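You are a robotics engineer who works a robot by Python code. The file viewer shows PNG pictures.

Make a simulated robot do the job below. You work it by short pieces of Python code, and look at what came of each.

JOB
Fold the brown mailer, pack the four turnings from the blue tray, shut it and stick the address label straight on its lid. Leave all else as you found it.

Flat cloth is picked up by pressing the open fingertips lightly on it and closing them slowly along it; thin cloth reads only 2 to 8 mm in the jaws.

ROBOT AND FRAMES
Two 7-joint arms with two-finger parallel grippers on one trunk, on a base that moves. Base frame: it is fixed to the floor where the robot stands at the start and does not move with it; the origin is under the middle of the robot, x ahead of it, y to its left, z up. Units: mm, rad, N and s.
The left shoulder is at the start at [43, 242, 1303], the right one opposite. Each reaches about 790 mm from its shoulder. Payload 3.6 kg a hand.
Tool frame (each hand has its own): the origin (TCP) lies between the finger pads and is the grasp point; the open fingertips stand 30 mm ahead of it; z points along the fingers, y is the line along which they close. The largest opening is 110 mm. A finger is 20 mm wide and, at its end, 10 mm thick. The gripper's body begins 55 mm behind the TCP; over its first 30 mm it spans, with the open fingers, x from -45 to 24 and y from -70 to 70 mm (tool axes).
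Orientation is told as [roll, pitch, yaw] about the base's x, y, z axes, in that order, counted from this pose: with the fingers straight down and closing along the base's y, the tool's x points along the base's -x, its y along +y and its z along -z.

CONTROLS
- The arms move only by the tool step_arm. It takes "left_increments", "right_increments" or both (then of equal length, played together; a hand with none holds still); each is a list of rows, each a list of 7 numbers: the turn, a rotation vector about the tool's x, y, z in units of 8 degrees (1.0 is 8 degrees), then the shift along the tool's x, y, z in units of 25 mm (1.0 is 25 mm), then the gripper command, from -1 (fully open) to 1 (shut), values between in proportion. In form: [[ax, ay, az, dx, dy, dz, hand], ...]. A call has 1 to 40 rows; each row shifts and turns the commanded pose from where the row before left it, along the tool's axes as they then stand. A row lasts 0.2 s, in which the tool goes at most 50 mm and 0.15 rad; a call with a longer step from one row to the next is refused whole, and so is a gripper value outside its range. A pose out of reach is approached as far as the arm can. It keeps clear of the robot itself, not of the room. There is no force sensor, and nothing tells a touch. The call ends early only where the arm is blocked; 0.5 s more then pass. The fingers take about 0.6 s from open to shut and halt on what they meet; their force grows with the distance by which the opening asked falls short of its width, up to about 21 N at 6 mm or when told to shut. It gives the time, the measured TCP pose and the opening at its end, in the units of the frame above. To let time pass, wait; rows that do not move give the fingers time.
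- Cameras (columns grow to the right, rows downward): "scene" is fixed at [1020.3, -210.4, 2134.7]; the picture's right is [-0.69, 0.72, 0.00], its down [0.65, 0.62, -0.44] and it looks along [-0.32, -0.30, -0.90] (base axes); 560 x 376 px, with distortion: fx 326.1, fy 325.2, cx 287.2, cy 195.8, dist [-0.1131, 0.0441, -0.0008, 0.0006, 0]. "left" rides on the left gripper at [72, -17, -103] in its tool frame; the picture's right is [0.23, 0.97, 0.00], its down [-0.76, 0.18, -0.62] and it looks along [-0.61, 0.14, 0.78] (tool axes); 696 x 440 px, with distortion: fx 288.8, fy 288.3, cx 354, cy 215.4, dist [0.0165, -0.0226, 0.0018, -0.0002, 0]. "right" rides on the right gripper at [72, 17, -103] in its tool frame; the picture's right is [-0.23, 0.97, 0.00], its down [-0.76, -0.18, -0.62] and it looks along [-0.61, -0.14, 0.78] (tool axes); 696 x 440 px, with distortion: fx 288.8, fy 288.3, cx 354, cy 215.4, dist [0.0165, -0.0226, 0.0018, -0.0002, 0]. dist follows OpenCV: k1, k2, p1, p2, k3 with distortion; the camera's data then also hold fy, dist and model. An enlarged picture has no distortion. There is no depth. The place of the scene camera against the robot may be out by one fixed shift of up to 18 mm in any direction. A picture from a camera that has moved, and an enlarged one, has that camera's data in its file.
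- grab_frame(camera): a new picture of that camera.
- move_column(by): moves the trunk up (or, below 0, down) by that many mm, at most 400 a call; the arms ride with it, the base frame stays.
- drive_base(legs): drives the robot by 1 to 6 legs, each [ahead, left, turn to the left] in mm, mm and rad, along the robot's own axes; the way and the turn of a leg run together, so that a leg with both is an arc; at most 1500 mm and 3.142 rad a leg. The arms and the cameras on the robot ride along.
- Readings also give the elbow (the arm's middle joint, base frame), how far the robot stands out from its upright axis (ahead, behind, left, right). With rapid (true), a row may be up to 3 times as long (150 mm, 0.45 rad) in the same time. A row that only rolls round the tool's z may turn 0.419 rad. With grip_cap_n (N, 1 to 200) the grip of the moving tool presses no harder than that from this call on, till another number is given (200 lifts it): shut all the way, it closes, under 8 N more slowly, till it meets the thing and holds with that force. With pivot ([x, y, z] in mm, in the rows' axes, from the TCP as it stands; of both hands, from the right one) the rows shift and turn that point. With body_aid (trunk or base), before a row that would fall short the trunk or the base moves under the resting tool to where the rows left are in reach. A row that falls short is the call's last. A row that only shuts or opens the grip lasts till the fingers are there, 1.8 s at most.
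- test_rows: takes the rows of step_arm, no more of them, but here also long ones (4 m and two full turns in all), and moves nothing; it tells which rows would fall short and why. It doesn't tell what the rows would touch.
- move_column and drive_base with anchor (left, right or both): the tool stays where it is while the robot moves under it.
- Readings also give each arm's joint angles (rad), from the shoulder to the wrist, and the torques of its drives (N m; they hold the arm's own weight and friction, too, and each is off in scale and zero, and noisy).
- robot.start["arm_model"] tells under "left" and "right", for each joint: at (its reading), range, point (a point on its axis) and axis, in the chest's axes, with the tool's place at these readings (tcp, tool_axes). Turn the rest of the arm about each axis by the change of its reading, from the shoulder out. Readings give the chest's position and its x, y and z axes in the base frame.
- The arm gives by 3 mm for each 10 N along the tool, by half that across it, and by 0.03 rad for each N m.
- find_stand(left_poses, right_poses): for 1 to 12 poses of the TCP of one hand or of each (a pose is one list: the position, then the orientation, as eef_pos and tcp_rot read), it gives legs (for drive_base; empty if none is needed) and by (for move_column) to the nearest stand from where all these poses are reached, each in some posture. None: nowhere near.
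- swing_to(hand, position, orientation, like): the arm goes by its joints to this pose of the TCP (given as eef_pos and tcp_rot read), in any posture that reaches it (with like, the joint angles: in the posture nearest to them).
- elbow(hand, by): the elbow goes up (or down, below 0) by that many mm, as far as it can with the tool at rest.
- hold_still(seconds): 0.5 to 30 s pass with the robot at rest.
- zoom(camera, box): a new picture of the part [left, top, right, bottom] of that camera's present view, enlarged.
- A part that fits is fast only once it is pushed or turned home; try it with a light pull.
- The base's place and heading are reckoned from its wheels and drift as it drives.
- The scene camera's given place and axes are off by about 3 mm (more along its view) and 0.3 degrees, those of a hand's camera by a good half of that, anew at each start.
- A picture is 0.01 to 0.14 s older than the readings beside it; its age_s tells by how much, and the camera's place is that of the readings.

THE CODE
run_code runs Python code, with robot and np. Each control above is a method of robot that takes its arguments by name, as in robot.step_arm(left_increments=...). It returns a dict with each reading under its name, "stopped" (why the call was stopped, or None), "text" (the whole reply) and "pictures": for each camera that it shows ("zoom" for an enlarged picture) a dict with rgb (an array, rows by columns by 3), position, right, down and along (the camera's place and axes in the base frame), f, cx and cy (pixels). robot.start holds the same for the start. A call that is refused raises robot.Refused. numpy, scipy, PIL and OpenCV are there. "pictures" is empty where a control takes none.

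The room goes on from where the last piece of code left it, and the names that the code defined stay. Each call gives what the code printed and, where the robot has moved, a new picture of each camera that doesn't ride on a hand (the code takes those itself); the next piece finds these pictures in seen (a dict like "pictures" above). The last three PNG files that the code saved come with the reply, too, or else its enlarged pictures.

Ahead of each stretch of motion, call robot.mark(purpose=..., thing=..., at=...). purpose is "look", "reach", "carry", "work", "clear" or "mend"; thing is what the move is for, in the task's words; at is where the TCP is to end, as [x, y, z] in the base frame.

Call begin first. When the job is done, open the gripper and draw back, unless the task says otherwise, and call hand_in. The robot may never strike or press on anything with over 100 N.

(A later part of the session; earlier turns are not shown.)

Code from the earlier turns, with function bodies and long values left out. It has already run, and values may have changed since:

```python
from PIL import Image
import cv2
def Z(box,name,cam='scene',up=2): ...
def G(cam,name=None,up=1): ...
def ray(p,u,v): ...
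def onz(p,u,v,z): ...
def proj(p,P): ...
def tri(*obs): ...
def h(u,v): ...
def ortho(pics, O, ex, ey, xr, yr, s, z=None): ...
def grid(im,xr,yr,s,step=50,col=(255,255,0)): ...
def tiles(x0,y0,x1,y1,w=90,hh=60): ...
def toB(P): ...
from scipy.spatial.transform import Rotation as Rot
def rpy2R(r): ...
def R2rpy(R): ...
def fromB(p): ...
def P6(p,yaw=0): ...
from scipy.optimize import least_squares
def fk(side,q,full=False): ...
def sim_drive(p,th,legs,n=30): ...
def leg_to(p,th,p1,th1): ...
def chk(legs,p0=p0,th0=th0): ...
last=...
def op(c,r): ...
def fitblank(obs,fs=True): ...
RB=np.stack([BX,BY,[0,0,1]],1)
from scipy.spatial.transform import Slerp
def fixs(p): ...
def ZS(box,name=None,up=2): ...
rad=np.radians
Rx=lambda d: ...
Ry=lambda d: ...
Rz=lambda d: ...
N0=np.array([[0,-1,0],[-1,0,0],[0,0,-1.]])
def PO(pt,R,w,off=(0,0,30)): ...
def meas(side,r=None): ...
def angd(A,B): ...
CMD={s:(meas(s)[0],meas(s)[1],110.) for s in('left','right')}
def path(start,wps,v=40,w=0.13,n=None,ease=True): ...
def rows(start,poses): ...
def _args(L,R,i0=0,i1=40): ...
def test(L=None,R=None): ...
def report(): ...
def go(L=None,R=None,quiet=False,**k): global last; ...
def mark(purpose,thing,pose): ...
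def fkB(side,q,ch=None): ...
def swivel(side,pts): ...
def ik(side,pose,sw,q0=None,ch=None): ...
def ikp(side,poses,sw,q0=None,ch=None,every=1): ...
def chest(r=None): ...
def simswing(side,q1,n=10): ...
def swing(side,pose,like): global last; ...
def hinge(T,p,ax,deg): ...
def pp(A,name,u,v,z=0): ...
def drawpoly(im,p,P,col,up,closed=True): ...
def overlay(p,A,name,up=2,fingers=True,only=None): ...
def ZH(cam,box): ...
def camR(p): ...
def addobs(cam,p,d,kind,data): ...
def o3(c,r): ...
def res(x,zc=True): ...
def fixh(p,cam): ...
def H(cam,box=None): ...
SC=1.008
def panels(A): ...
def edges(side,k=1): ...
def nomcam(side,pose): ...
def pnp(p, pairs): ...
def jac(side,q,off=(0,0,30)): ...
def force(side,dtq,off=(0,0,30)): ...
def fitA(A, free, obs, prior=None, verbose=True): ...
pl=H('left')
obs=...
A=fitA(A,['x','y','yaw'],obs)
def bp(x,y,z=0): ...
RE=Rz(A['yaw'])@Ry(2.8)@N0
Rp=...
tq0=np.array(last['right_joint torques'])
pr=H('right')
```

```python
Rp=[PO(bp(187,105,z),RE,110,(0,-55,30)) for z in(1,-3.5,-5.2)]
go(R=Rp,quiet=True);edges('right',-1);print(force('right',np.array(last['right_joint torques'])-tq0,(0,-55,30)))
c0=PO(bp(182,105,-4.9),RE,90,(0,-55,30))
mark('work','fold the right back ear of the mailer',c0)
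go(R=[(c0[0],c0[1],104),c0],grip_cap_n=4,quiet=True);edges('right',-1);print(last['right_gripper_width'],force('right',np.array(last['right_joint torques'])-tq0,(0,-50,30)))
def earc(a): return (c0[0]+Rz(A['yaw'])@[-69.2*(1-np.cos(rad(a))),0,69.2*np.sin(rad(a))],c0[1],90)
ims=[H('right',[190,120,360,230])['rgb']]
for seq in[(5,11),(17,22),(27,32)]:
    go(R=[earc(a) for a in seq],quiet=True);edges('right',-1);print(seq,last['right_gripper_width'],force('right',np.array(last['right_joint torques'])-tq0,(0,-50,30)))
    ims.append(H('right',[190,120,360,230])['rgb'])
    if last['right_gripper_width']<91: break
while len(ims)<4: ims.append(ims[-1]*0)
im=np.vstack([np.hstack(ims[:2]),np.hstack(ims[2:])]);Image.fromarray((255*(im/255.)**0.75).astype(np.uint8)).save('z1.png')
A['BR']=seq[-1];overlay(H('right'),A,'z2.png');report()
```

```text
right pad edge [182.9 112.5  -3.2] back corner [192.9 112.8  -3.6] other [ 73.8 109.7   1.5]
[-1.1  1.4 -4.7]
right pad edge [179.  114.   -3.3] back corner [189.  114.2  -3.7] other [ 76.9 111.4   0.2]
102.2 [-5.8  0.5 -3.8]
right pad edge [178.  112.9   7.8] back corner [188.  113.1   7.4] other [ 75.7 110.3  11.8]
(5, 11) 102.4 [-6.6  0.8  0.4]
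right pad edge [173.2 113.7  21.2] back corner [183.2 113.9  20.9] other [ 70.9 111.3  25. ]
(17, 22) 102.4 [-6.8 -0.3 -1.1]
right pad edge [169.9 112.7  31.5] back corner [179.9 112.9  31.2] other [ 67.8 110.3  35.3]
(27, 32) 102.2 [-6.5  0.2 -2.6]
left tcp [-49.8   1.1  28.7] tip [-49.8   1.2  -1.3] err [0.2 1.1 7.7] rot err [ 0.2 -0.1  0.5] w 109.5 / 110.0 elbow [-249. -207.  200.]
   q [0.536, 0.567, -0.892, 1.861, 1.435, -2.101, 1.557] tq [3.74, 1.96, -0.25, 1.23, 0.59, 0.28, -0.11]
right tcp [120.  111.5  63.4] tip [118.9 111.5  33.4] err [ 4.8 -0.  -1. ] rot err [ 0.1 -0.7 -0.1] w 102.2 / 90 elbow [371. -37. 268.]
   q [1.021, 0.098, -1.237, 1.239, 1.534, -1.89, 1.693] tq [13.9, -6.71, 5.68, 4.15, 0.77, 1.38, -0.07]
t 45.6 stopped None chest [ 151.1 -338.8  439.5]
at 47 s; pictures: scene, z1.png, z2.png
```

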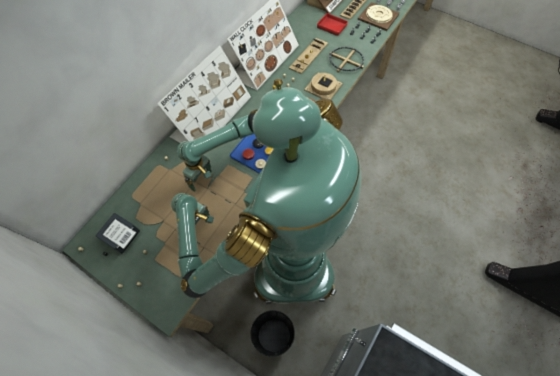

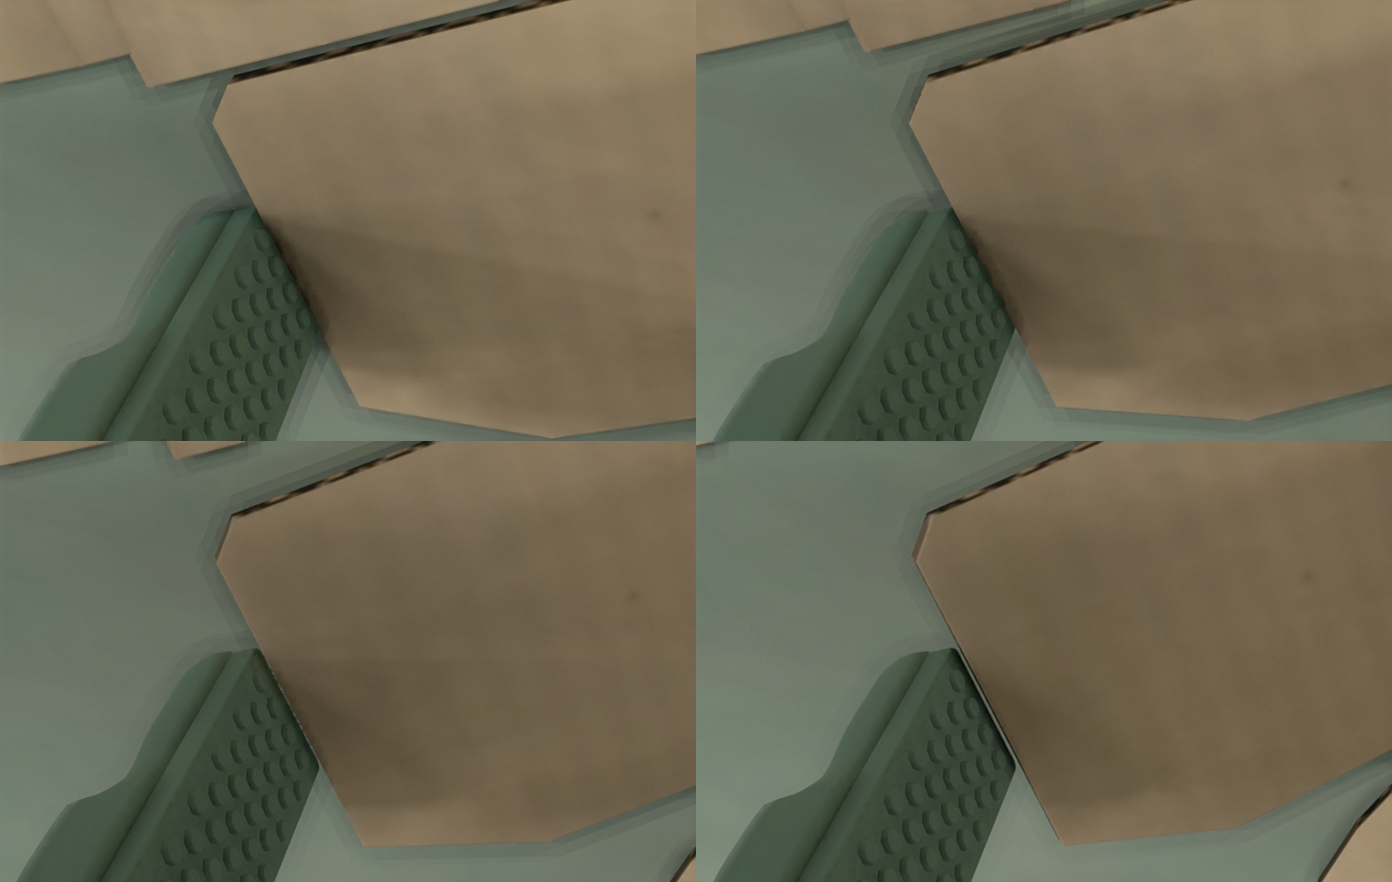

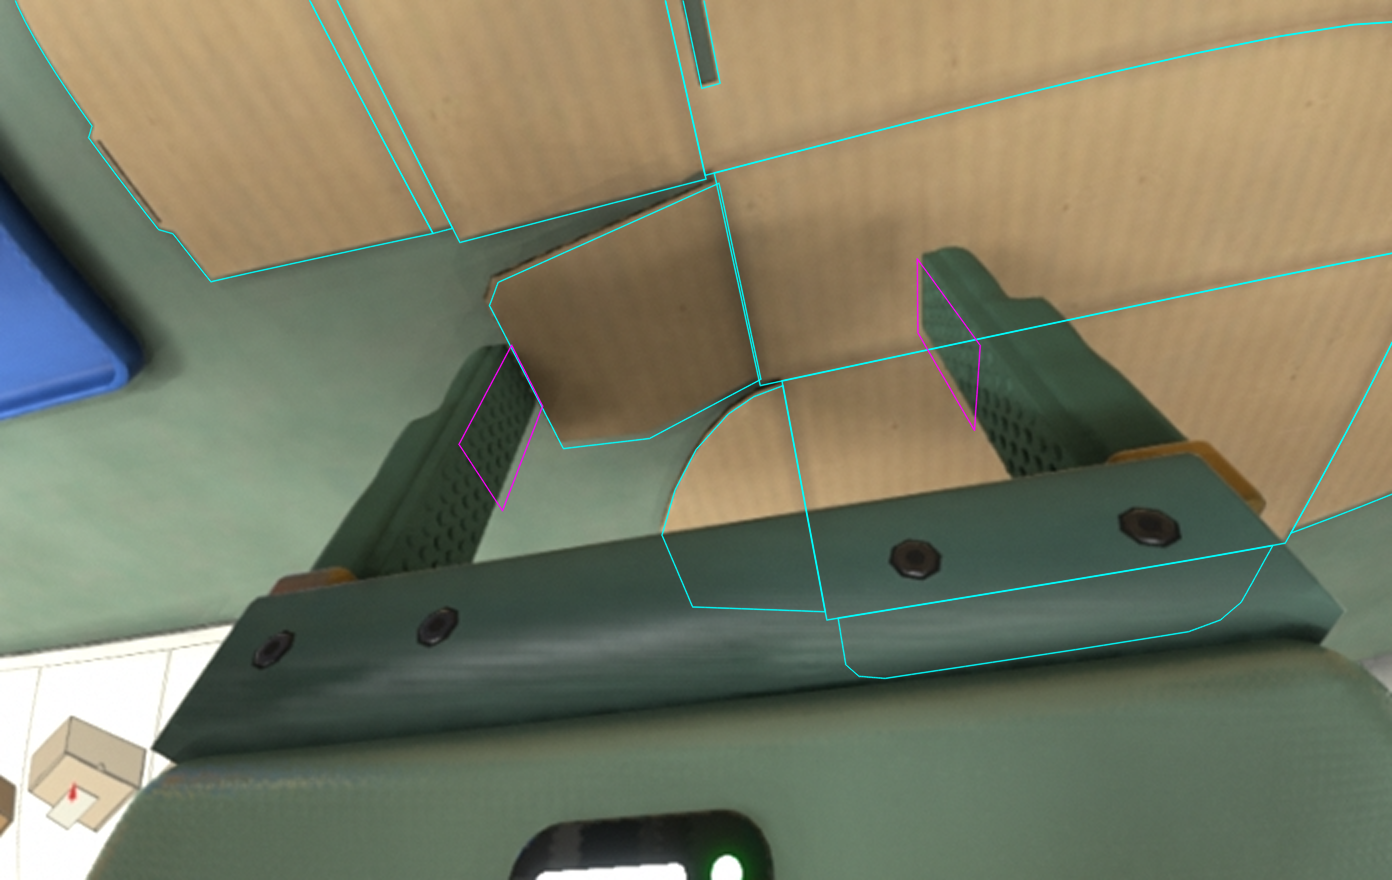

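```python
ims=[]
for seq in[(39,45),(52,57)]:
    go(R=[earc(a) for a in seq],quiet=True);edges('right',-1);print(seq,last['right_gripper_width'],force('right',np.array(last['right_joint torques'])-tq0,(0,-50,30)))
    ims.append(H('right',[190,120,360,230])['rgb'])
    if last['right_gripper_width']<91: break
while len(ims)<2: ims.append(ims[-1]*0)
im=np.hstack(ims[:2]);Image.fromarray((255*(im/255.)**0.75).astype(np.uint8)).save('z1.png')
A['BR']=seq[-1];overlay(H('right'),A,'z2.png');report()
```

```text
right pad edge [151.9 111.   45. ] back corner [161.9 111.2  44.5] other [ 60.  108.8  49.7]
(39, 45) 92.0 [0.1 0.1 1. ]
right pad edge [137.2 112.2  53.3] back corner [147.1 112.4  52.8] other [ 45.8 110.2  57.8]
(52, 57) 91.5 [-0.3  0.3  0.3]
left tcp [-49.9   1.1  28.7] tip [-49.9   1.2  -1.3] err [0.1 1.1 7.7] rot err [ 0.2 -0.1  0.5] w 109.5 / 110.0 elbow [-249. -207.  200.]
   q [0.538, 0.565, -0.892, 1.861, 1.436, -2.103, 1.559] tq [3.47, 3.06, 0.03, 1.11, 0.44, 0.28, -0.19]
right tcp [ 93.  111.2  85.5] tip [ 91.5 111.2  55.5] err [-1.3  0.2 -0.3] rot err [ 0.1  0.1 -0.2] w 91.5 / 90 elbow [354. -32. 282.]
   q [1.061, 0.045, -1.232, 1.218, 1.574, -1.923, 1.735] tq [14.84, -2.6, 5.63, 3.31, 0.04, 0.16, -0.06]
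t 51.0 stopped None chest [ 150.4 -338.6  439.5]
at 51 s; pictures: scene, z1.png, z2.png
```

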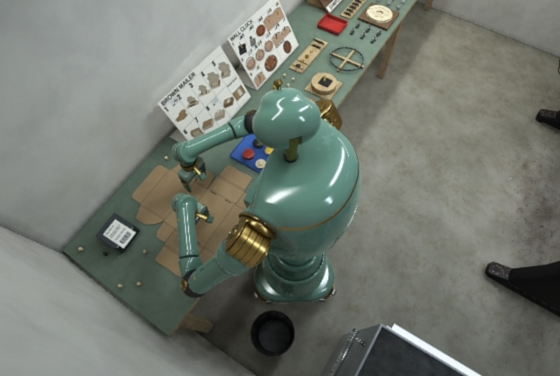

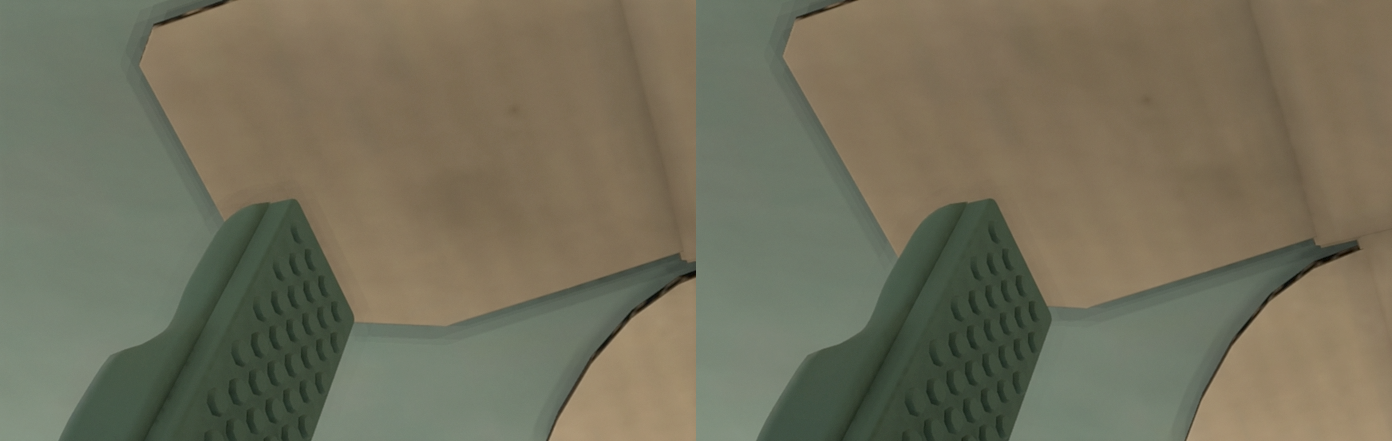

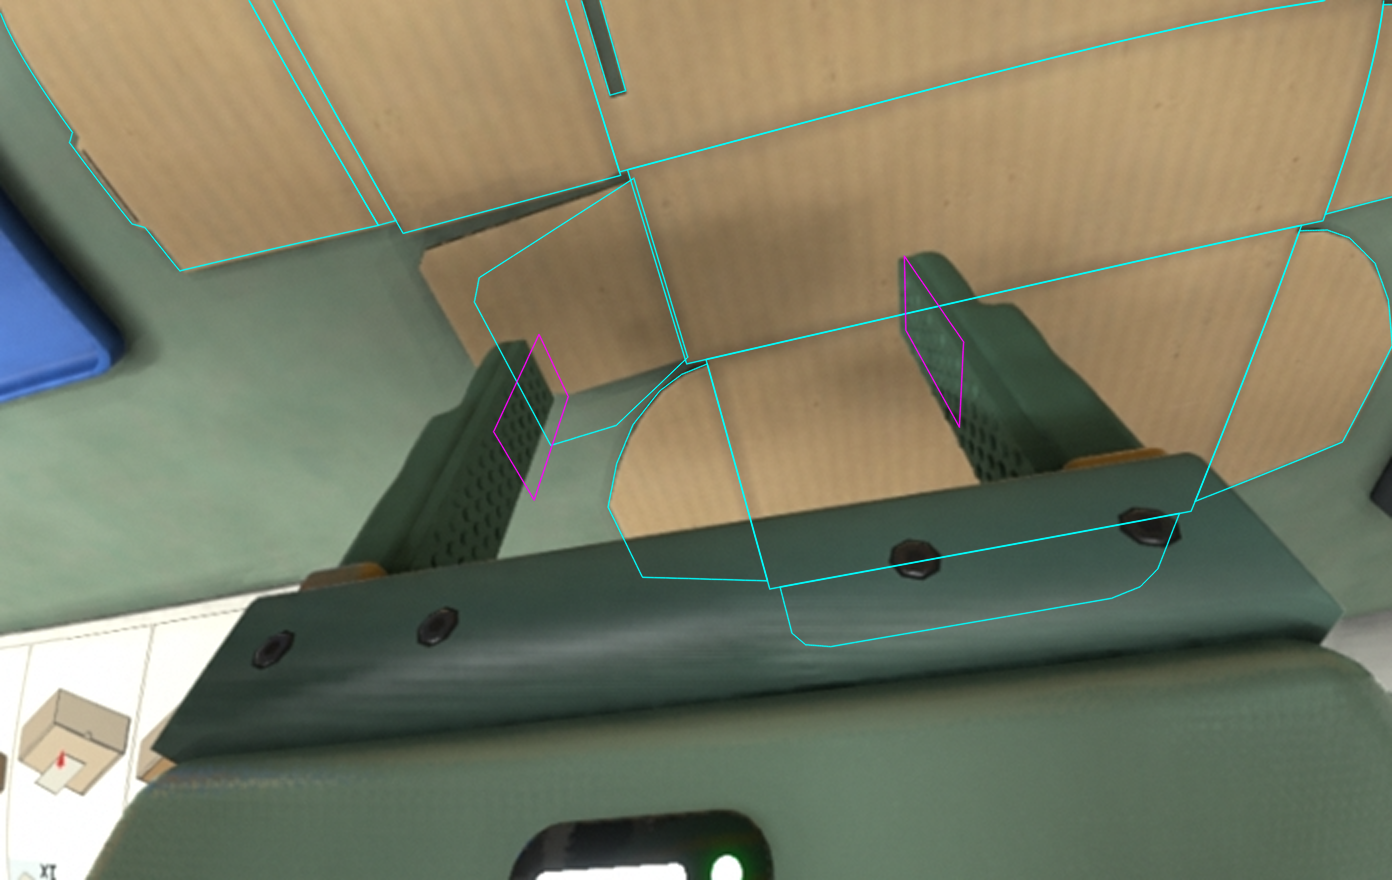

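```python
pr=H('right')
obs=[(pr,h(425,250),'BR',(176.5,76.7)),(pr,h(419,267),'BR',(180.7,80.8)),(pr,h(568,395),'BR',(156,139)),(pr,h(403,233),'SR',(185.8,74.8)),(pr,h(180,270),'IR',(260.5,67.7)),(pr,h(618,94),'floor',(108.3,54))]
A=fitA(A,['x','y','yaw','BR'],obs,{'yaw':0.3,'x':2,'y':2})
print(pp(A,'BR',182.1,105),pp(A,'BR',182.1,105,-2.5))
```

```text
{'x': -0.2, 'y': 4.1, 'yaw': 1.4, 'BR': 14.4} res [ 0.3 -0.4  0.   0.5 -0.2  0.2 -0.7  0.1 -0.2 -0.   0.2  0.   0.1  0.2  0.1 -0.  -0.  -0. ]
[176.76105474 113.45960268  16.73660343] [177.38135149 113.47490209  14.31482766]
at 51 s; pictures: none, as the robot has not moved
```

```python
def boxpts(x0,x1,y0,y1,z0,z1,st=6):
    g=[np.linspace(a,b,max(2,int(abs(b-a)/st)+1)) for a,b in((x0,x1),(y0,y1),(z0,z1))]
    P=np.array(np.meshgrid(*g)).reshape(3,-1).T
    m=np.zeros(len(P),bool)
    for i in range(3): m|=(P[:,i]==g[i][0])|(P[:,i]==g[i][-1])
    return P[m]
_th=np.linspace(0,2*np.pi,28,endpoint=False)
def handpts(side,pose):
    w=pose[2];sg=-1 if side=='left' else 1;d={}
    for k,n in((1,'f+'),(-1,'f-')): d[n]=np.vstack([boxpts(-10,10,k*w/2,k*(w/2+10),8,30,4),boxpts(-10,10,k*w/2,k*(w/2+15),-55,8,5)])
    yy=max(w/2+15,58)
    d['body']=np.vstack([boxpts(-24,24,-yy,yy,-80,-55),boxpts(-28,28,-60,60,-130,-75),boxpts(-48,-24,-20,20,-120,-70)])
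    d['cam']=np.vstack([boxpts(62,95,17*sg-22,17*sg+22,-125,-92),boxpts(28,62,17*sg-12,17*sg+12,-130,-115)])
    d['wrist']=np.array([[48*np.cos(t),48*np.sin(t),z] for t in _th for z in np.arange(-235,-130,10.)])
    return {k:pose[0]+v@pose[1].T for k,v in d.items()}
from scipy.spatial import cKDTree
from matplotlib.path import Path as MP
```

```text
Traceback (most recent call last):
  File "code44", line 18, in <module>
    from matplotlib.path import Path as MP
ModuleNotFoundError: No module named 'matplotlib'
at 51 s; pictures: none, as the robot has not moved
```

```python
_PP={}
def panelpts(A):
    out={}
    for k,(T,poly) in panels(A).items():
        if k.startswith('slot'): continue
        if k not in _PP:
            P=np.array(poly,np.float32);lo,hi=P.min(0),P.max(0)
            g=[(x,y) for x in np.arange(lo[0],hi[0],4) for y in np.arange(lo[1],hi[1],4) if cv2.pointPolygonTest(P,(float(x),float(y)),False)>=0]
            for a,b in zip(P,np.roll(P,-1,0)): g+=[tuple(a+(b-a)*t) for t in np.linspace(0,1,int(np.linalg.norm(b-a)/3)+2)]
            _PP[k]=np.c_[np.array(g),np.full(len(g),-1.25),np.ones(len(g))]
        out[k]=(_PP[k]@T.T)[:,:3]
    return out
def cyl(x,y,r,z0,z1): return np.array([[x+q*np.cos(t),y+q*np.sin(t),z] for t in _th for q in(r,r/2) for z in np.linspace(z0,z1,6)])
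def old2new(P): return np.array(P,float)*1.004
ENV={'tray':np.vstack([boxpts(290,480,-90,116,-3,10,8)]),'turn':np.vstack([cyl(x,y,28,0,36) for x,y in[(346,42),(421,40),(335,-36),(415,-28)]]),
 'sheet':np.array([[x,230+z*0.42,z] for x in np.arange(232,660,10) for z in np.arange(0,270,10.)]),'peg1':cyl(131,340,9,-3,32),'peg2':cyl(-262,112,9,-3,32),'disp':boxpts(-315,-200,195,330,-3,60,8)}
def clear(side,pose,A=None,other=None,skip=(),lim=15):
    hp=handpts(side,pose);tg=dict(ENV)
    if A: tg.update(panelpts(A))
    if other is not None: tg['otherhand']=np.vstack(list(handpts('left' if side=='right' else 'right',other).values()))
    out=[]
    for k,P in hp.items():
        on=P[P[:,1]>-180]
        if len(on) and on[:,2].min()+3.6<lim: out.append('%s-table %.1f'%(k,on[:,2].min()+3.6))
        t=cKDTree(P)
        for n,Q in tg.items():
            if n in skip or (k+':'+n) in skip: continue
            d=t.query(Q,distance_upper_bound=lim+10)[0].min()-(1.25 if n in _PP else 0)
            if d<(lim+10 if n=='otherhand' else lim): out.append('%s-%s %.0f'%(k,n,d))
    return out
def earpose(A,name,a,b,psi,w,n=0,flip=False):
    # hand in the plane of an ear; (a,b) = fingertip centre from the ear's root; psi from the tip toward the top edge
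    T=panels(A)[name][0];sx=1 if name[1]=='R' else -1;sy=1 if name[0]=='B' else -1
    z=-np.array([sx*np.cos(rad(psi)),sy*np.sin(rad(psi)),0]);y=np.array([0,0,1.])*sx*(-1 if flip else 1);x=np.cross(y,z)
    pt=(T@np.array([sx*(112.9+a),sy*(74.4+b),-1.25+n,1]))[:3]
    return PO(pt,T[:3,:3]@np.stack([x,y,z],1),w)
A1={**A,'y':A['y']-52}
Lhold=PO([-50,-62,-8],Rx(35)@N0,110,(10,0,30))
seq=[(0,42),(15,40),(30,35),(50,25),(70,12),(90,3),(105,0),(118,0)]
PS=[]
for be,ga in seq:
    B={**A1,'B':be,'BR':ga};p=earpose(B,'BR',22,35,30,0);PS.append(p)
    print(be,ga,np.round(p[0]),clear('right',(p[0],p[1],2.5),B,Lhold,skip=('f+:BR','f-:BR')),'L:',clear('left',Lhold,B,skip=('floor','SL')))
ikp('right',PS,55);ikp('left',[Lhold],50)
```

```text
0 42 [145.  80.  30.] ['f+-table 14.3', 'f--table 5.0', 'body-table 14.8'] L: ['f+-table -4.4', 'f--table -4.4']
15 40 [147.  70.  41.] [] L: ['f+-table -4.4', 'f--table -4.4']
30 35 [149.  60.  47.] [] L: ['f+-table -4.4', 'f--table -4.4']
50 25 [154.  47.  50.] [] L: ['f+-table -4.4', 'f--table -4.4']
70 12 [158.  38.  49.] ['cam-tray 14', 'cam-turn 14'] L: ['f+-table -4.4', 'f--table -4.4']
90 3 [159.  28.  48.] ['cam-tray 5', 'cam-turn 3'] L: ['f+-table -4.4', 'f--table -4.4']
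105 0 [159.  17.  47.] ['cam-table 5.1', 'cam-tray 2', 'cam-turn 5'] L: ['f+-table -4.4', 'f--table -4.4']
118 0 [159.   7.  42.] ['cam-table -4.2', 'cam-tray 1', 'cam-turn 2', 'cam-IR 14'] L: ['f+-table -4.4', 'f--table -4.4']
0 [ 0.9   0.18 -1.05  0.78  2.33 -1.78  0.7 ] err 0.0 sw 55 elbow [401. -58. 240.]
1 [ 0.8   0.34 -1.03  1.2   2.08 -1.53  0.65] err 0.0 sw 55 elbow [453. -80. 225.]
2 [ 0.7   0.45 -1.    1.45  1.88 -1.31  0.49] err 0.0 sw 55 elbow [ 487. -104.  214.]
3 [ 0.58  0.53 -0.96  1.61  1.75 -1.08  0.1 ] err 0.0 sw 55 elbow [ 515. -135.  203.]
4 [ 0.5   0.56 -0.93  1.63  1.81 -0.96 -0.45] err 0.0 sw 55 elbow [ 525. -154.  196.]
5 [ 0.45  0.59 -0.92  1.69  1.77 -0.87 -0.86] err 0.0 sw 55 elbow [ 534. -169.  193.]
6 [ 0.38  0.62 -0.93  1.76  1.63 -0.74 -1.08] err 0.0 sw 55 elbow [ 543. -186.  190.]
7 [ 0.31  0.64 -0.94  1.82  1.47 -0.55 -1.27] err 0.0 sw 55 elbow [ 550. -205.  187.]
0 [ 0.09  0.78 -0.99  2.27  0.33 -1.54  1.58] err 0.0 sw 50 elbow [-295. -332.  200.]
at 51 s; pictures: none, as the robot has not moved
```

```python
A1={**A,'y':A['y']-70}
Lhold=PO([-50,-80,-8],Rx(35)@N0,110,(10,0,30))
for a_,b_,psi in[(22,45,37),(22,42,40)]:
  PS=[];print(a_,b_,psi)
  for be,ga in seq:
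    B={**A1,'B':be,'BR':ga};p=earpose(B,'BR',a_,b_,psi,0);PS.append(p)
    print(be,ga,np.round(p[0]),clear('right',(p[0],p[1],2.5),B,Lhold,skip=('f+:BR','f-:BR'),lim=25))
  ikp('right',PS,55,every=7)
Lp=[PO([-50,-10,-4],N0,110,(10,0,30))];Lp+=path(Lp[0],[PO([-50,-80,-4],Rx(35)@N0,110,(10,0,30))],v=20,w=0.09)
test(Lp,None);ikp('left',Lp,50,every=20)
```

```text
22 45 37
0 42 [143.  75.  29.] ['f+-table 13.6', 'f+-B 15', 'f+-LR 25', 'f--table 4.3', 'f--B 15', 'f--LR 24', 'body-table 9.3', 'wrist-sheet 25']
15 40 [145.  65.  43.] ['f+-B 15', 'f+-LR 25', 'f--table 17.3', 'f--B 15', 'f--LR 24']
30 35 [147.  54.  53.] ['f+-B 15', 'f+-LR 24', 'f--B 15', 'f--LR 23']
50 25 [152.  38.  59.] ['f+-B 15', 'f+-LR 24', 'f--B 15', 'f--LR 23', 'body-LR 23']
70 12 [155.  25.  61.] ['f+-B 15', 'f+-LR 22', 'f--B 15', 'f--LR 22', 'body-LR 20']
90 3 [157.  10.  61.] ['f+-B 15', 'f+-LR 22', 'f--B 15', 'f--LR 22', 'body-LR 19', 'cam-turn 17']
105 0 [157.  -4.  59.] ['f+-B 15', 'f+-LR 22', 'f--B 15', 'f--LR 22', 'body-LR 18', 'cam-tray 19', 'cam-turn 5']
118 0 [157. -17.  54.] ['f+-B 15', 'f+-LR 22', 'f--B 15', 'f--LR 22', 'body-LR 18', 'cam-table 21.2', 'cam-tray 8', 'cam-turn 3']
0 [ 0.97  0.04 -1.06  0.49  2.44 -1.98  0.65] err 0.0 sw 55 elbow [357. -47. 257.]
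7 [ 0.32  0.69 -1.02  1.99  0.95 -0.61 -0.7 ] err 0.0 sw 55 elbow [ 562. -206.  194.]
22 42 40
0 42 [143.  73.  28.] ['f+-table 13.3', 'f+-B 14', 'f--table 4.0', 'f--B 14', 'body-table 6.8', 'wrist-sheet 17']
15 40 [144.  64.  42.] ['f+-B 14', 'f--table 16.1', 'f--B 14']
30 35 [147.  52.  51.] ['f+-B 14', 'f--B 14', 'body-LR 25']
50 25 [151.  37.  58.] ['f+-B 14', 'f--B 14', 'f--LR 24', 'body-LR 18']
70 12 [154.  24.  59.] ['f+-B 14', 'f+-LR 24', 'f--B 14', 'f--LR 24', 'body-LR 14']
90 3 [156.  10.  60.] ['f+-B 14', 'f+-LR 24', 'f--B 14', 'f--LR 23', 'body-LR 13', 'cam-turn 21']
105 0 [156.  -4.  58.] ['f+-B 14', 'f+-LR 23', 'f--B 14', 'f--LR 23', 'body-LR 13', 'cam-tray 24', 'cam-turn 11']
118 0 [156. -16.  52.] ['f+-B 14', 'f+-SR 24', 'f+-LR 23', 'f--B 14', 'f--LR 23', 'body-LR 13', 'cam-tray 12', 'cam-turn 1']
0 [ 1.   -0.21  0.48  0.19  1.04 -2.28  0.6 ] err 1.5 sw 55 elbow [316. -42. 277.]
7 [ 0.34  0.68 -1.06  2.01  0.84 -0.66 -0.55] err 0.0 sw 55 elbow [ 560. -200.  195.]
TEST 10 rows: every row is in reach
0 [ 0.52  0.55 -0.88  1.85  1.43 -2.12  1.54] err 0.0 sw 50 elbow [-247. -211.  198.]
9 [ 0.07  0.81 -1.03  2.31  0.3  -1.57  1.63] err 0.0 sw 50 elbow [-302. -339.  206.]
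at 51 s; pictures: scene
```

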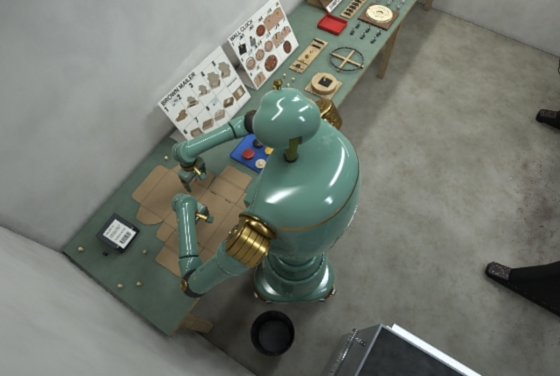

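```python
ENV['tray']=boxpts(298,483,-100,102,-3,10,8);ENV['turn']=np.vstack([cyl(x,y,r,0,33) for x,y,r in[(346,22,27),(421,20,28),(335,-53,24),(413,-48,21)]])
A1={**A,'y':A['y']-74,'x':A['x']-20}
Lhold=PO([-70,-84,-8],Rx(35)@N0,110,(10,0,30))
seq=[(0,46),(15,43),(30,37),(50,26),(70,12),(90,3),(105,0),(118,0)]
PS=[]
for be,ga in seq:
    B={**A1,'B':be,'BR':ga};p=earpose(B,'BR',22,45,36,0);PS.append(p)
    print(be,ga,np.round(p[0]),[c for c in clear('right',(p[0],p[1],2.5),B,Lhold,skip=('f+:BR','f-:BR'),lim=25) if c[0]!='f' or 'table' in c],clear('left',Lhold,B,skip=('floor','SL'),lim=25))
ikp('right',PS,55,every=7)
Lp=[PO([-50,-10,-4],N0,110,(10,0,30))];Lp+=path(Lp[0],[PO([-70,-84,-4],Rx(35)@N0,110,(10,0,30))],v=20,w=0.09)
B={**A1,'B':0,'BR':46}
pre=earpose(B,'BR',22,45,36,40);pre=(pre[0]+[45,0,22],pre[1],40)
Rp=path(CMD['right'],[pre])
print(clear('right',pre,{**A1,'B':0},Lhold,lim=25));print([clear('right',p,{**A,'B':0},None,lim=10) for p in Rp])
test(Lp,Rp)
```

```text
0 46 [121.  71.  32.] ['f+-table 14.4', 'f--table 5.7', 'body-table 16.8'] ['f+-table -4.4', 'f--table -4.4']
15 43 [123.  60.  45.] ['f--table 18.4'] ['f+-table -4.4', 'f--table -4.4']
30 37 [127.  48.  54.] [] ['f+-table -4.4', 'f--table -4.4']
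50 26 [132.  33.  59.] [] ['f+-table -4.4', 'f--table -4.4']
70 12 [136.  21.  60.] ['body-LR 21'] ['f+-table -4.4', 'f--table -4.4']
90 3 [137.   6.  61.] ['body-LR 20'] ['f+-table -4.4', 'f--table -4.4']
105 0 [137.  -8.  59.] ['body-LR 20', 'cam-turn 22'] ['f+-table -4.4', 'f--table -4.4']
118 0 [138. -21.  54.] ['body-LR 20', 'cam-table 18.8', 'cam-tray 21', 'cam-turn 16'] ['f+-table -4.4', 'f--table -4.4']
0 [ 0.96  0.04 -1.1   0.58  2.37 -1.9   0.75] err 0.0 sw 55 elbow [355. -48. 255.]
7 [ 0.38  0.66 -1.11  1.97  0.86 -0.57 -0.61] err 0.0 sw 55 elbow [ 552. -192.  193.]
['f--table 14.7', 'f--BR 3']
[[], [], [], [], [], ['f--BR 6'], ['f--BR 8'], [], [], []]
TEST 10 rows: every row is in reach
at 51 s; pictures: scene
```

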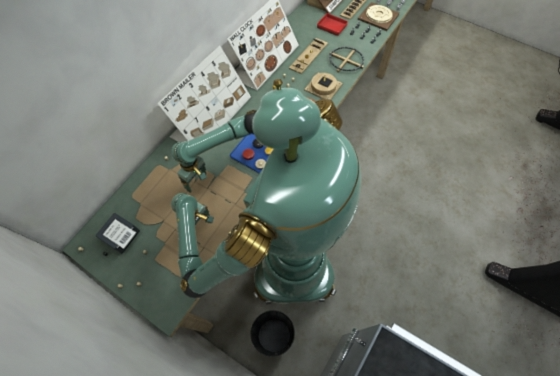

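```python
pre=earpose(B,'BR',22,45,36,40);pre=(pre[0]+[56,0,18],pre[1],40)
mid=(0.5*(CMD['right'][0]+pre[0])+[12,0,14],Slerp([0,1],Rot.from_matrix([CMD['right'][1],pre[1]]))(0.5).as_matrix(),65)
Rp=path(CMD['right'],[mid,pre],n=11)
Lp=Lp+[Lhold]
for l,r_ in zip(Lp,Rp):
    tip=l[0]+l[1]@[10,0,30];print(clear('right',r_,{**A,'B':0,'x':A['x']+tip[0]+50,'y':A['y']+tip[1]+10},l,lim=10),end=' ')
test(Lp,Rp)
mark('carry','brown mailer to the bench edge',Lp[-1]);go(Lp,Rp,grip_cap_n=200)
A={**A1,'B':0}
pl=H('left');pr=H('right');overlay(pl,A,'z1.png');overlay(pr,A,'z2.png')
```

```text
[] [] [] [] [] [] [] [] [] [] [] TEST 11 rows: every row is in reach
left tcp [-68.4 -91.5  28. ] tip [-68.4 -73.7   3.8] err [1.6 1.6 5.7] rot err [ 1.3 -0.  -0.2] w 109.5 / 110.0 elbow [-320. -347.  222.]
   q [0.021, 0.885, -0.984, 2.334, 0.25, -1.482, 1.616] tq [-3.65, 6.63, -2.47, -0.7, 2.21, 0.09, 0.1]
right tcp [177.7  70.9  49.5] tip [161.2  52.9  32.1] err [ 0.3  0.3 -0.1] rot err [0.  0.2 0. ] w 39.6 / 40.0 elbow [414. -63. 233.]
   q [0.852, 0.204, -0.878, 0.873, 2.321, -2.08, 0.939] tq [14.82, 0.03, 3.9, 4.12, 0.71, 0.27, 0.03]
t 53.9 stopped None chest [ 151.5 -336.6  439.5]
at 54 s; pictures: scene, z1.png, z2.png
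```

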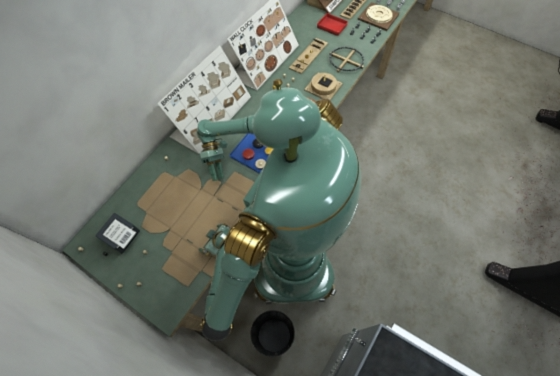

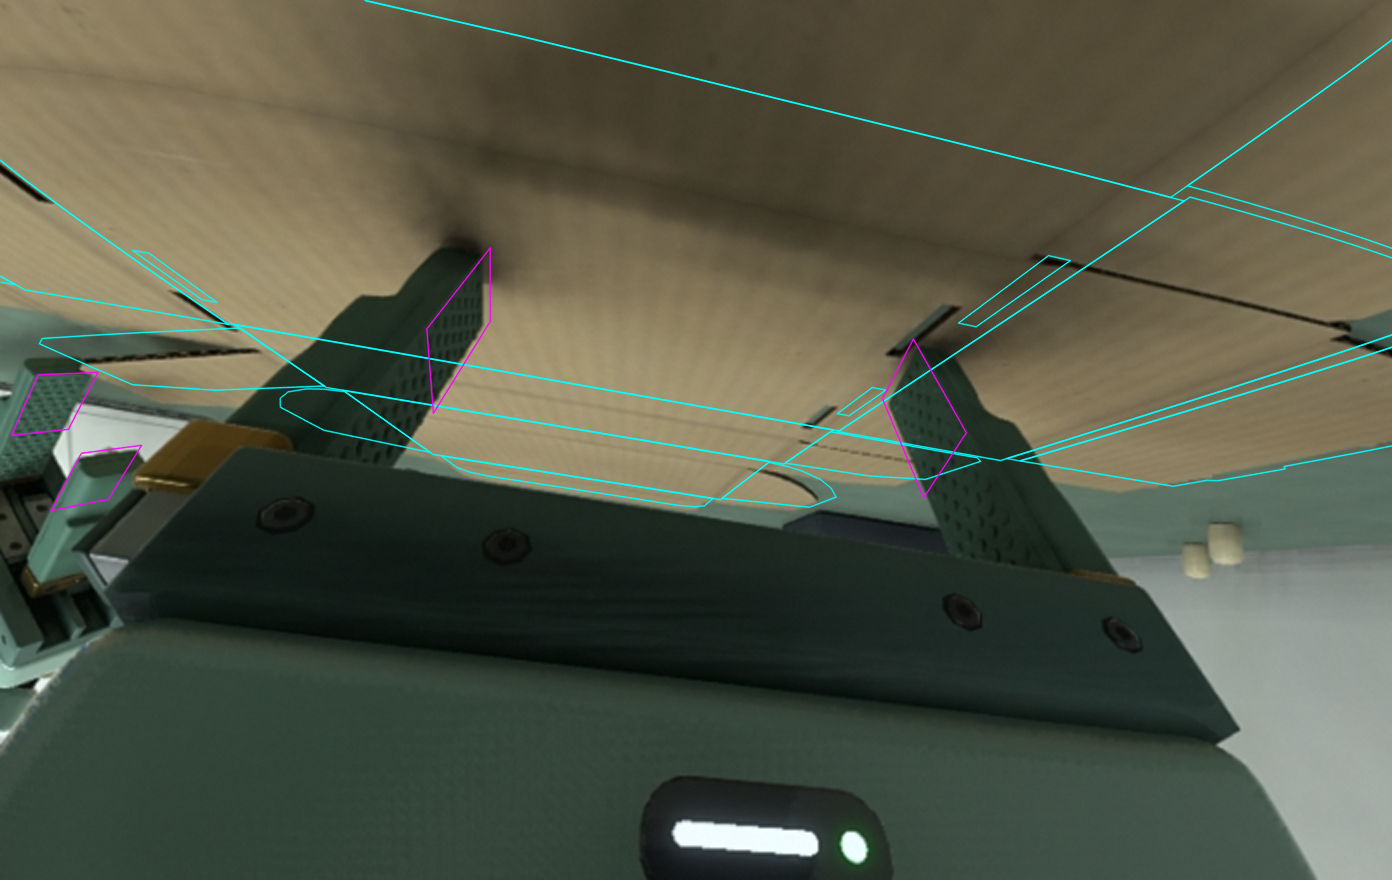

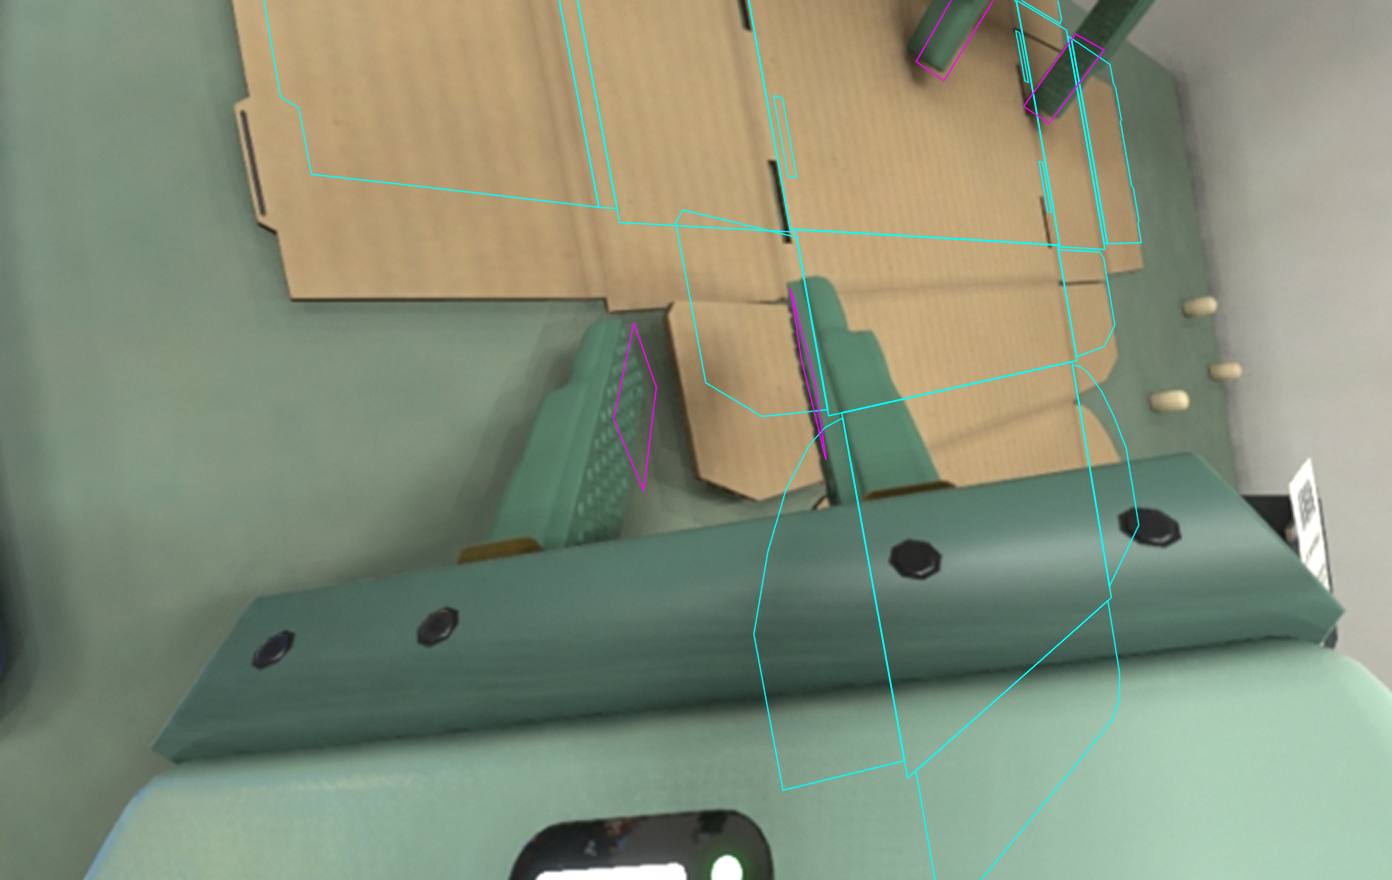

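```python
obs=[(pr,h(292,298),'IR',(260.5,67.7)),(pr,h(609,310),'SR',(185.8,74.8)),(pr,h(773,161),'floor',(108.3,24)),(pr,h(788,243),'floor',(108.3,54)),(pr,h(1141,267),'IL',(-260.5,67.7)),
 (pr,h(668,313),'BR',(180.7,80.8)),(pr,h(699,477),'BR',(180.7,126.3)),(pr,h(762,498),'BR',(156,139)),
 (pl,h(951,307),'floor',(-108.3,-54)),(pl,h(894,354),'floor',(-108.3,-24)),(pl,h(176,291),'floor',(108.3,24)),(pl,h(236,329),'floor',(108.3,54)),(pl,h(1333,338),'SL',(-185.8,-74.8))]
A=fitA(A,['x','y','yaw','BR'],obs)
overlay(pl,A,'z1.png');overlay(pr,A,'z2.png')
print(force('left',np.array(last['left_joint torques'])-[0,0,0,0,0,0,0]))
```

```text
{'x': -12.5, 'y': -45.8, 'yaw': 2.1, 'BR': 13.7} res [-0.5 -0.4  0.1 -1.2  0.2  0.6 -0.3  0.1  0.3 -0.4  0.   0.4 -0.3  1.8  0.3 -0.2  0.6 -0.  -0.4  0.2  0.3  0.7  0.6 -0.5  0.5 -0.2 -0.8  1.   0.4 -0.2  0.7 -0.6 -0.3  1.1 -0.7  0.2 -0.7 -2.  -1.1]
[ -2.8 -11.9  -0.6]
at 54 s; pictures: z1.png, z2.png
```

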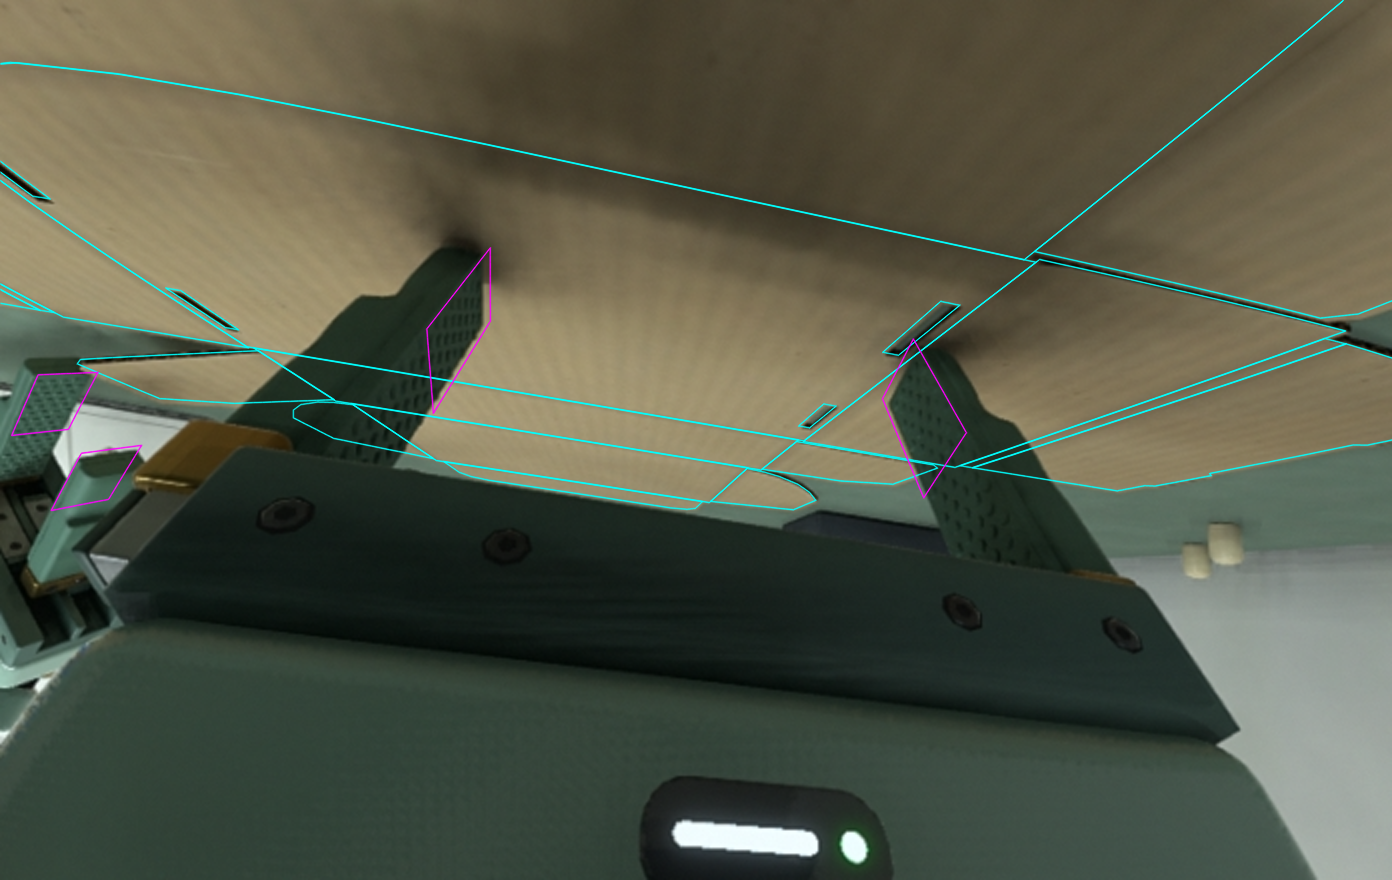

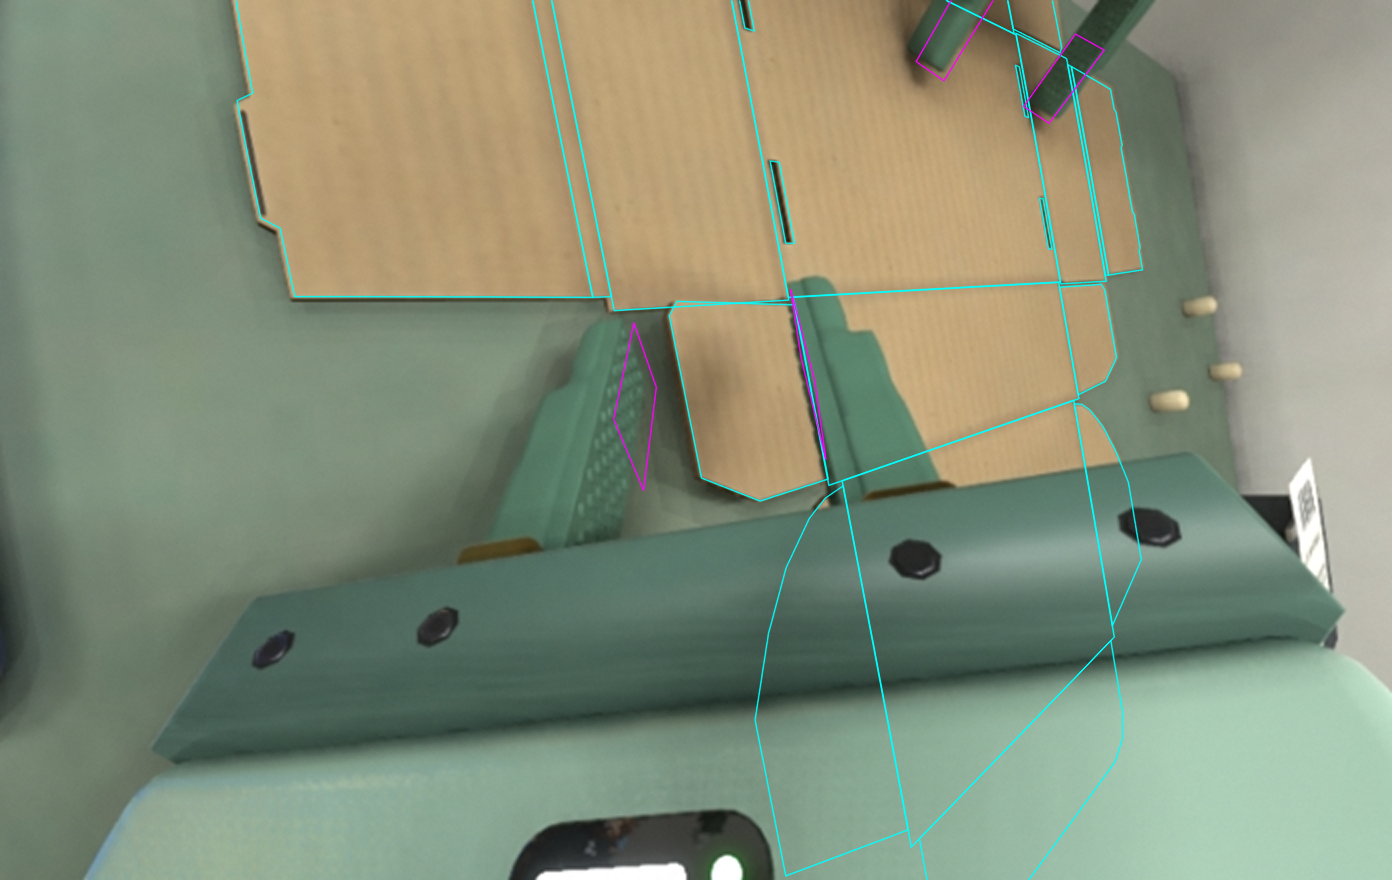

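```python
for dx,dy,a_,b_,psi in[(0,0,22,45,34),(0,0,22,48,32),(-8,-22,22,45,36)]:
  PS=[];print(dx,dy,a_,b_,psi)
  for be,ga in seq:
    B={**A,'B':be,'BR':ga,'x':A['x']+dx,'y':A['y']+dy};p=earpose(B,'BR',a_,b_,psi,0);PS.append(p)
    c=[c for c in clear('right',(p[0],p[1],2.5),B,None,skip=('f+:BR','f-:BR'),lim=22) if c[0]!='f']
    if c: print(be,ga,np.round(p[0]),c)
  ikp('right',PS[:1],55,every=7)
  test(None,PS)
```

```text
0 0 22 45 34
0 46 [128.  96.  32.] ['body-table 18.5', 'wrist-sheet 20']
118 0 [145.   5.  53.] ['cam-table 14.1', 'cam-tray 12', 'cam-turn 21']
0 [ 1.03 -0.23  0.41  0.19  0.98 -2.13  0.58] err 0.6 sw 55 elbow [309. -36. 286.]
TEST 8 rows: every row is in reach
0 0 22 48 32
0 46 [128.  98.  32.] ['body-table 20.2']
105 0 [146.  18.  60.] ['cam-tray 20', 'cam-turn 20']
118 0 [146.   4.  55.] ['cam-table 12.0', 'cam-tray 10', 'cam-turn 19']
0 [ 1.02 -0.01 -1.08  0.43  2.34 -1.88  0.65] err 0.0 sw 55 elbow [341. -38. 270.]
TEST 8 rows: every row is in reach
-8 -22 22 45 36
0 46 [119.  74.  32.] ['body-table 16.8']
70 12 [134.  25.  60.] ['body-LR 21']
90 3 [136.  10.  61.] ['body-LR 20']
105 0 [136.  -4.  59.] ['body-LR 20']
118 0 [137. -17.  54.] ['body-LR 20', 'cam-table 18.8', 'cam-tray 21', 'cam-turn 17']
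0 [ 0.98  0.   -1.1   0.51  2.38 -1.92  0.72] err 0.0 sw 55 elbow [345. -44. 260.]
TEST 8 rows: every row is in reach
at 54 s; pictures: scene
```

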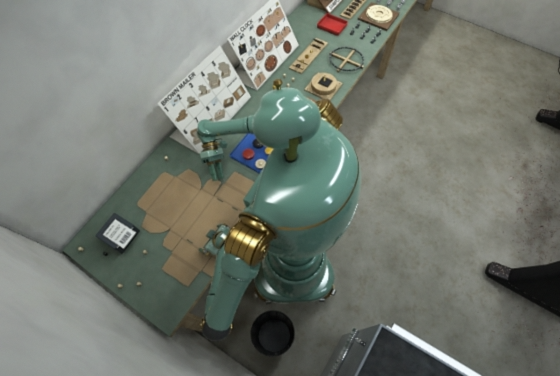

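```python
B={**A,'BR':46,'x':A['x']-8,'y':A['y']-20}
Rear=earpose(B,'BR',22,45,36,0)[1]
def bpA(A,x,y,z=0): return Rz(A['yaw'])@np.array([x,y,0.])+[A['x'],A['y'],z]
c=CMD['left'];Lp=path(c,[(c[0]+[-9,-23,0],c[1],110)],n=4)+[(c[0]+[-8,-20.5,0],c[1],110)]
e0=PO(bpA(B,203,74.4+50,11),Rear,40,(0,-20,30))
Rp=path(CMD['right'],[(CMD['right'][0]+[16,6,-2],Rear,40),e0],n=5)
print([clear('right',p,{**A,'x':A['x']-8*i/4,'y':A['y']-20*i/4},None,lim=10) for i,p in enumerate(Rp)])
test(Lp,Rp);mark('reach','right back ear of the mailer',e0);go(Lp,Rp)
A.update(x=B['x'],y=B['y'])
pl=H('left');pr=H('right');overlay(pl,A,'z1.png');overlay(pr,A,'z2.png')
```

```text
[[], ['f--table 9.2'], ['f--table 7.0'], ['f--table 4.6'], ['f--table 3.4']]
TEST 5 rows: every row is in reach
left tcp [ -76.8 -111.3   28.9] tip [-76.7 -93.6   4.7] err [1.2 2.2 6.6] rot err [ 1.2 -0.  -0.3] w 109.5 / 110 elbow [-328. -360.  232.]
   q [-0.038, 0.937, -0.988, 2.368, 0.194, -1.452, 1.644] tq [-2.68, 7.04, -1.6, -0.2, 1.98, -0.15, 0.16]
right tcp [179.5  83.1  42.8] tip [163.2  64.9  25.4] err [-0.2 -0.5  0.4] rot err [-0.   0.2 -0.1] w 39.6 / 40.0 elbow [392. -52. 244.]
   q [0.902, 0.143, -0.874, 0.705, 2.314, -2.11, 0.86] tq [14.73, -0.07, 3.46, 3.91, 0.65, 0.35, 0.02]
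t 55.3 stopped None chest [ 151.4 -336.6  439.5]
at 55 s; pictures: scene, z1.png, z2.png
```

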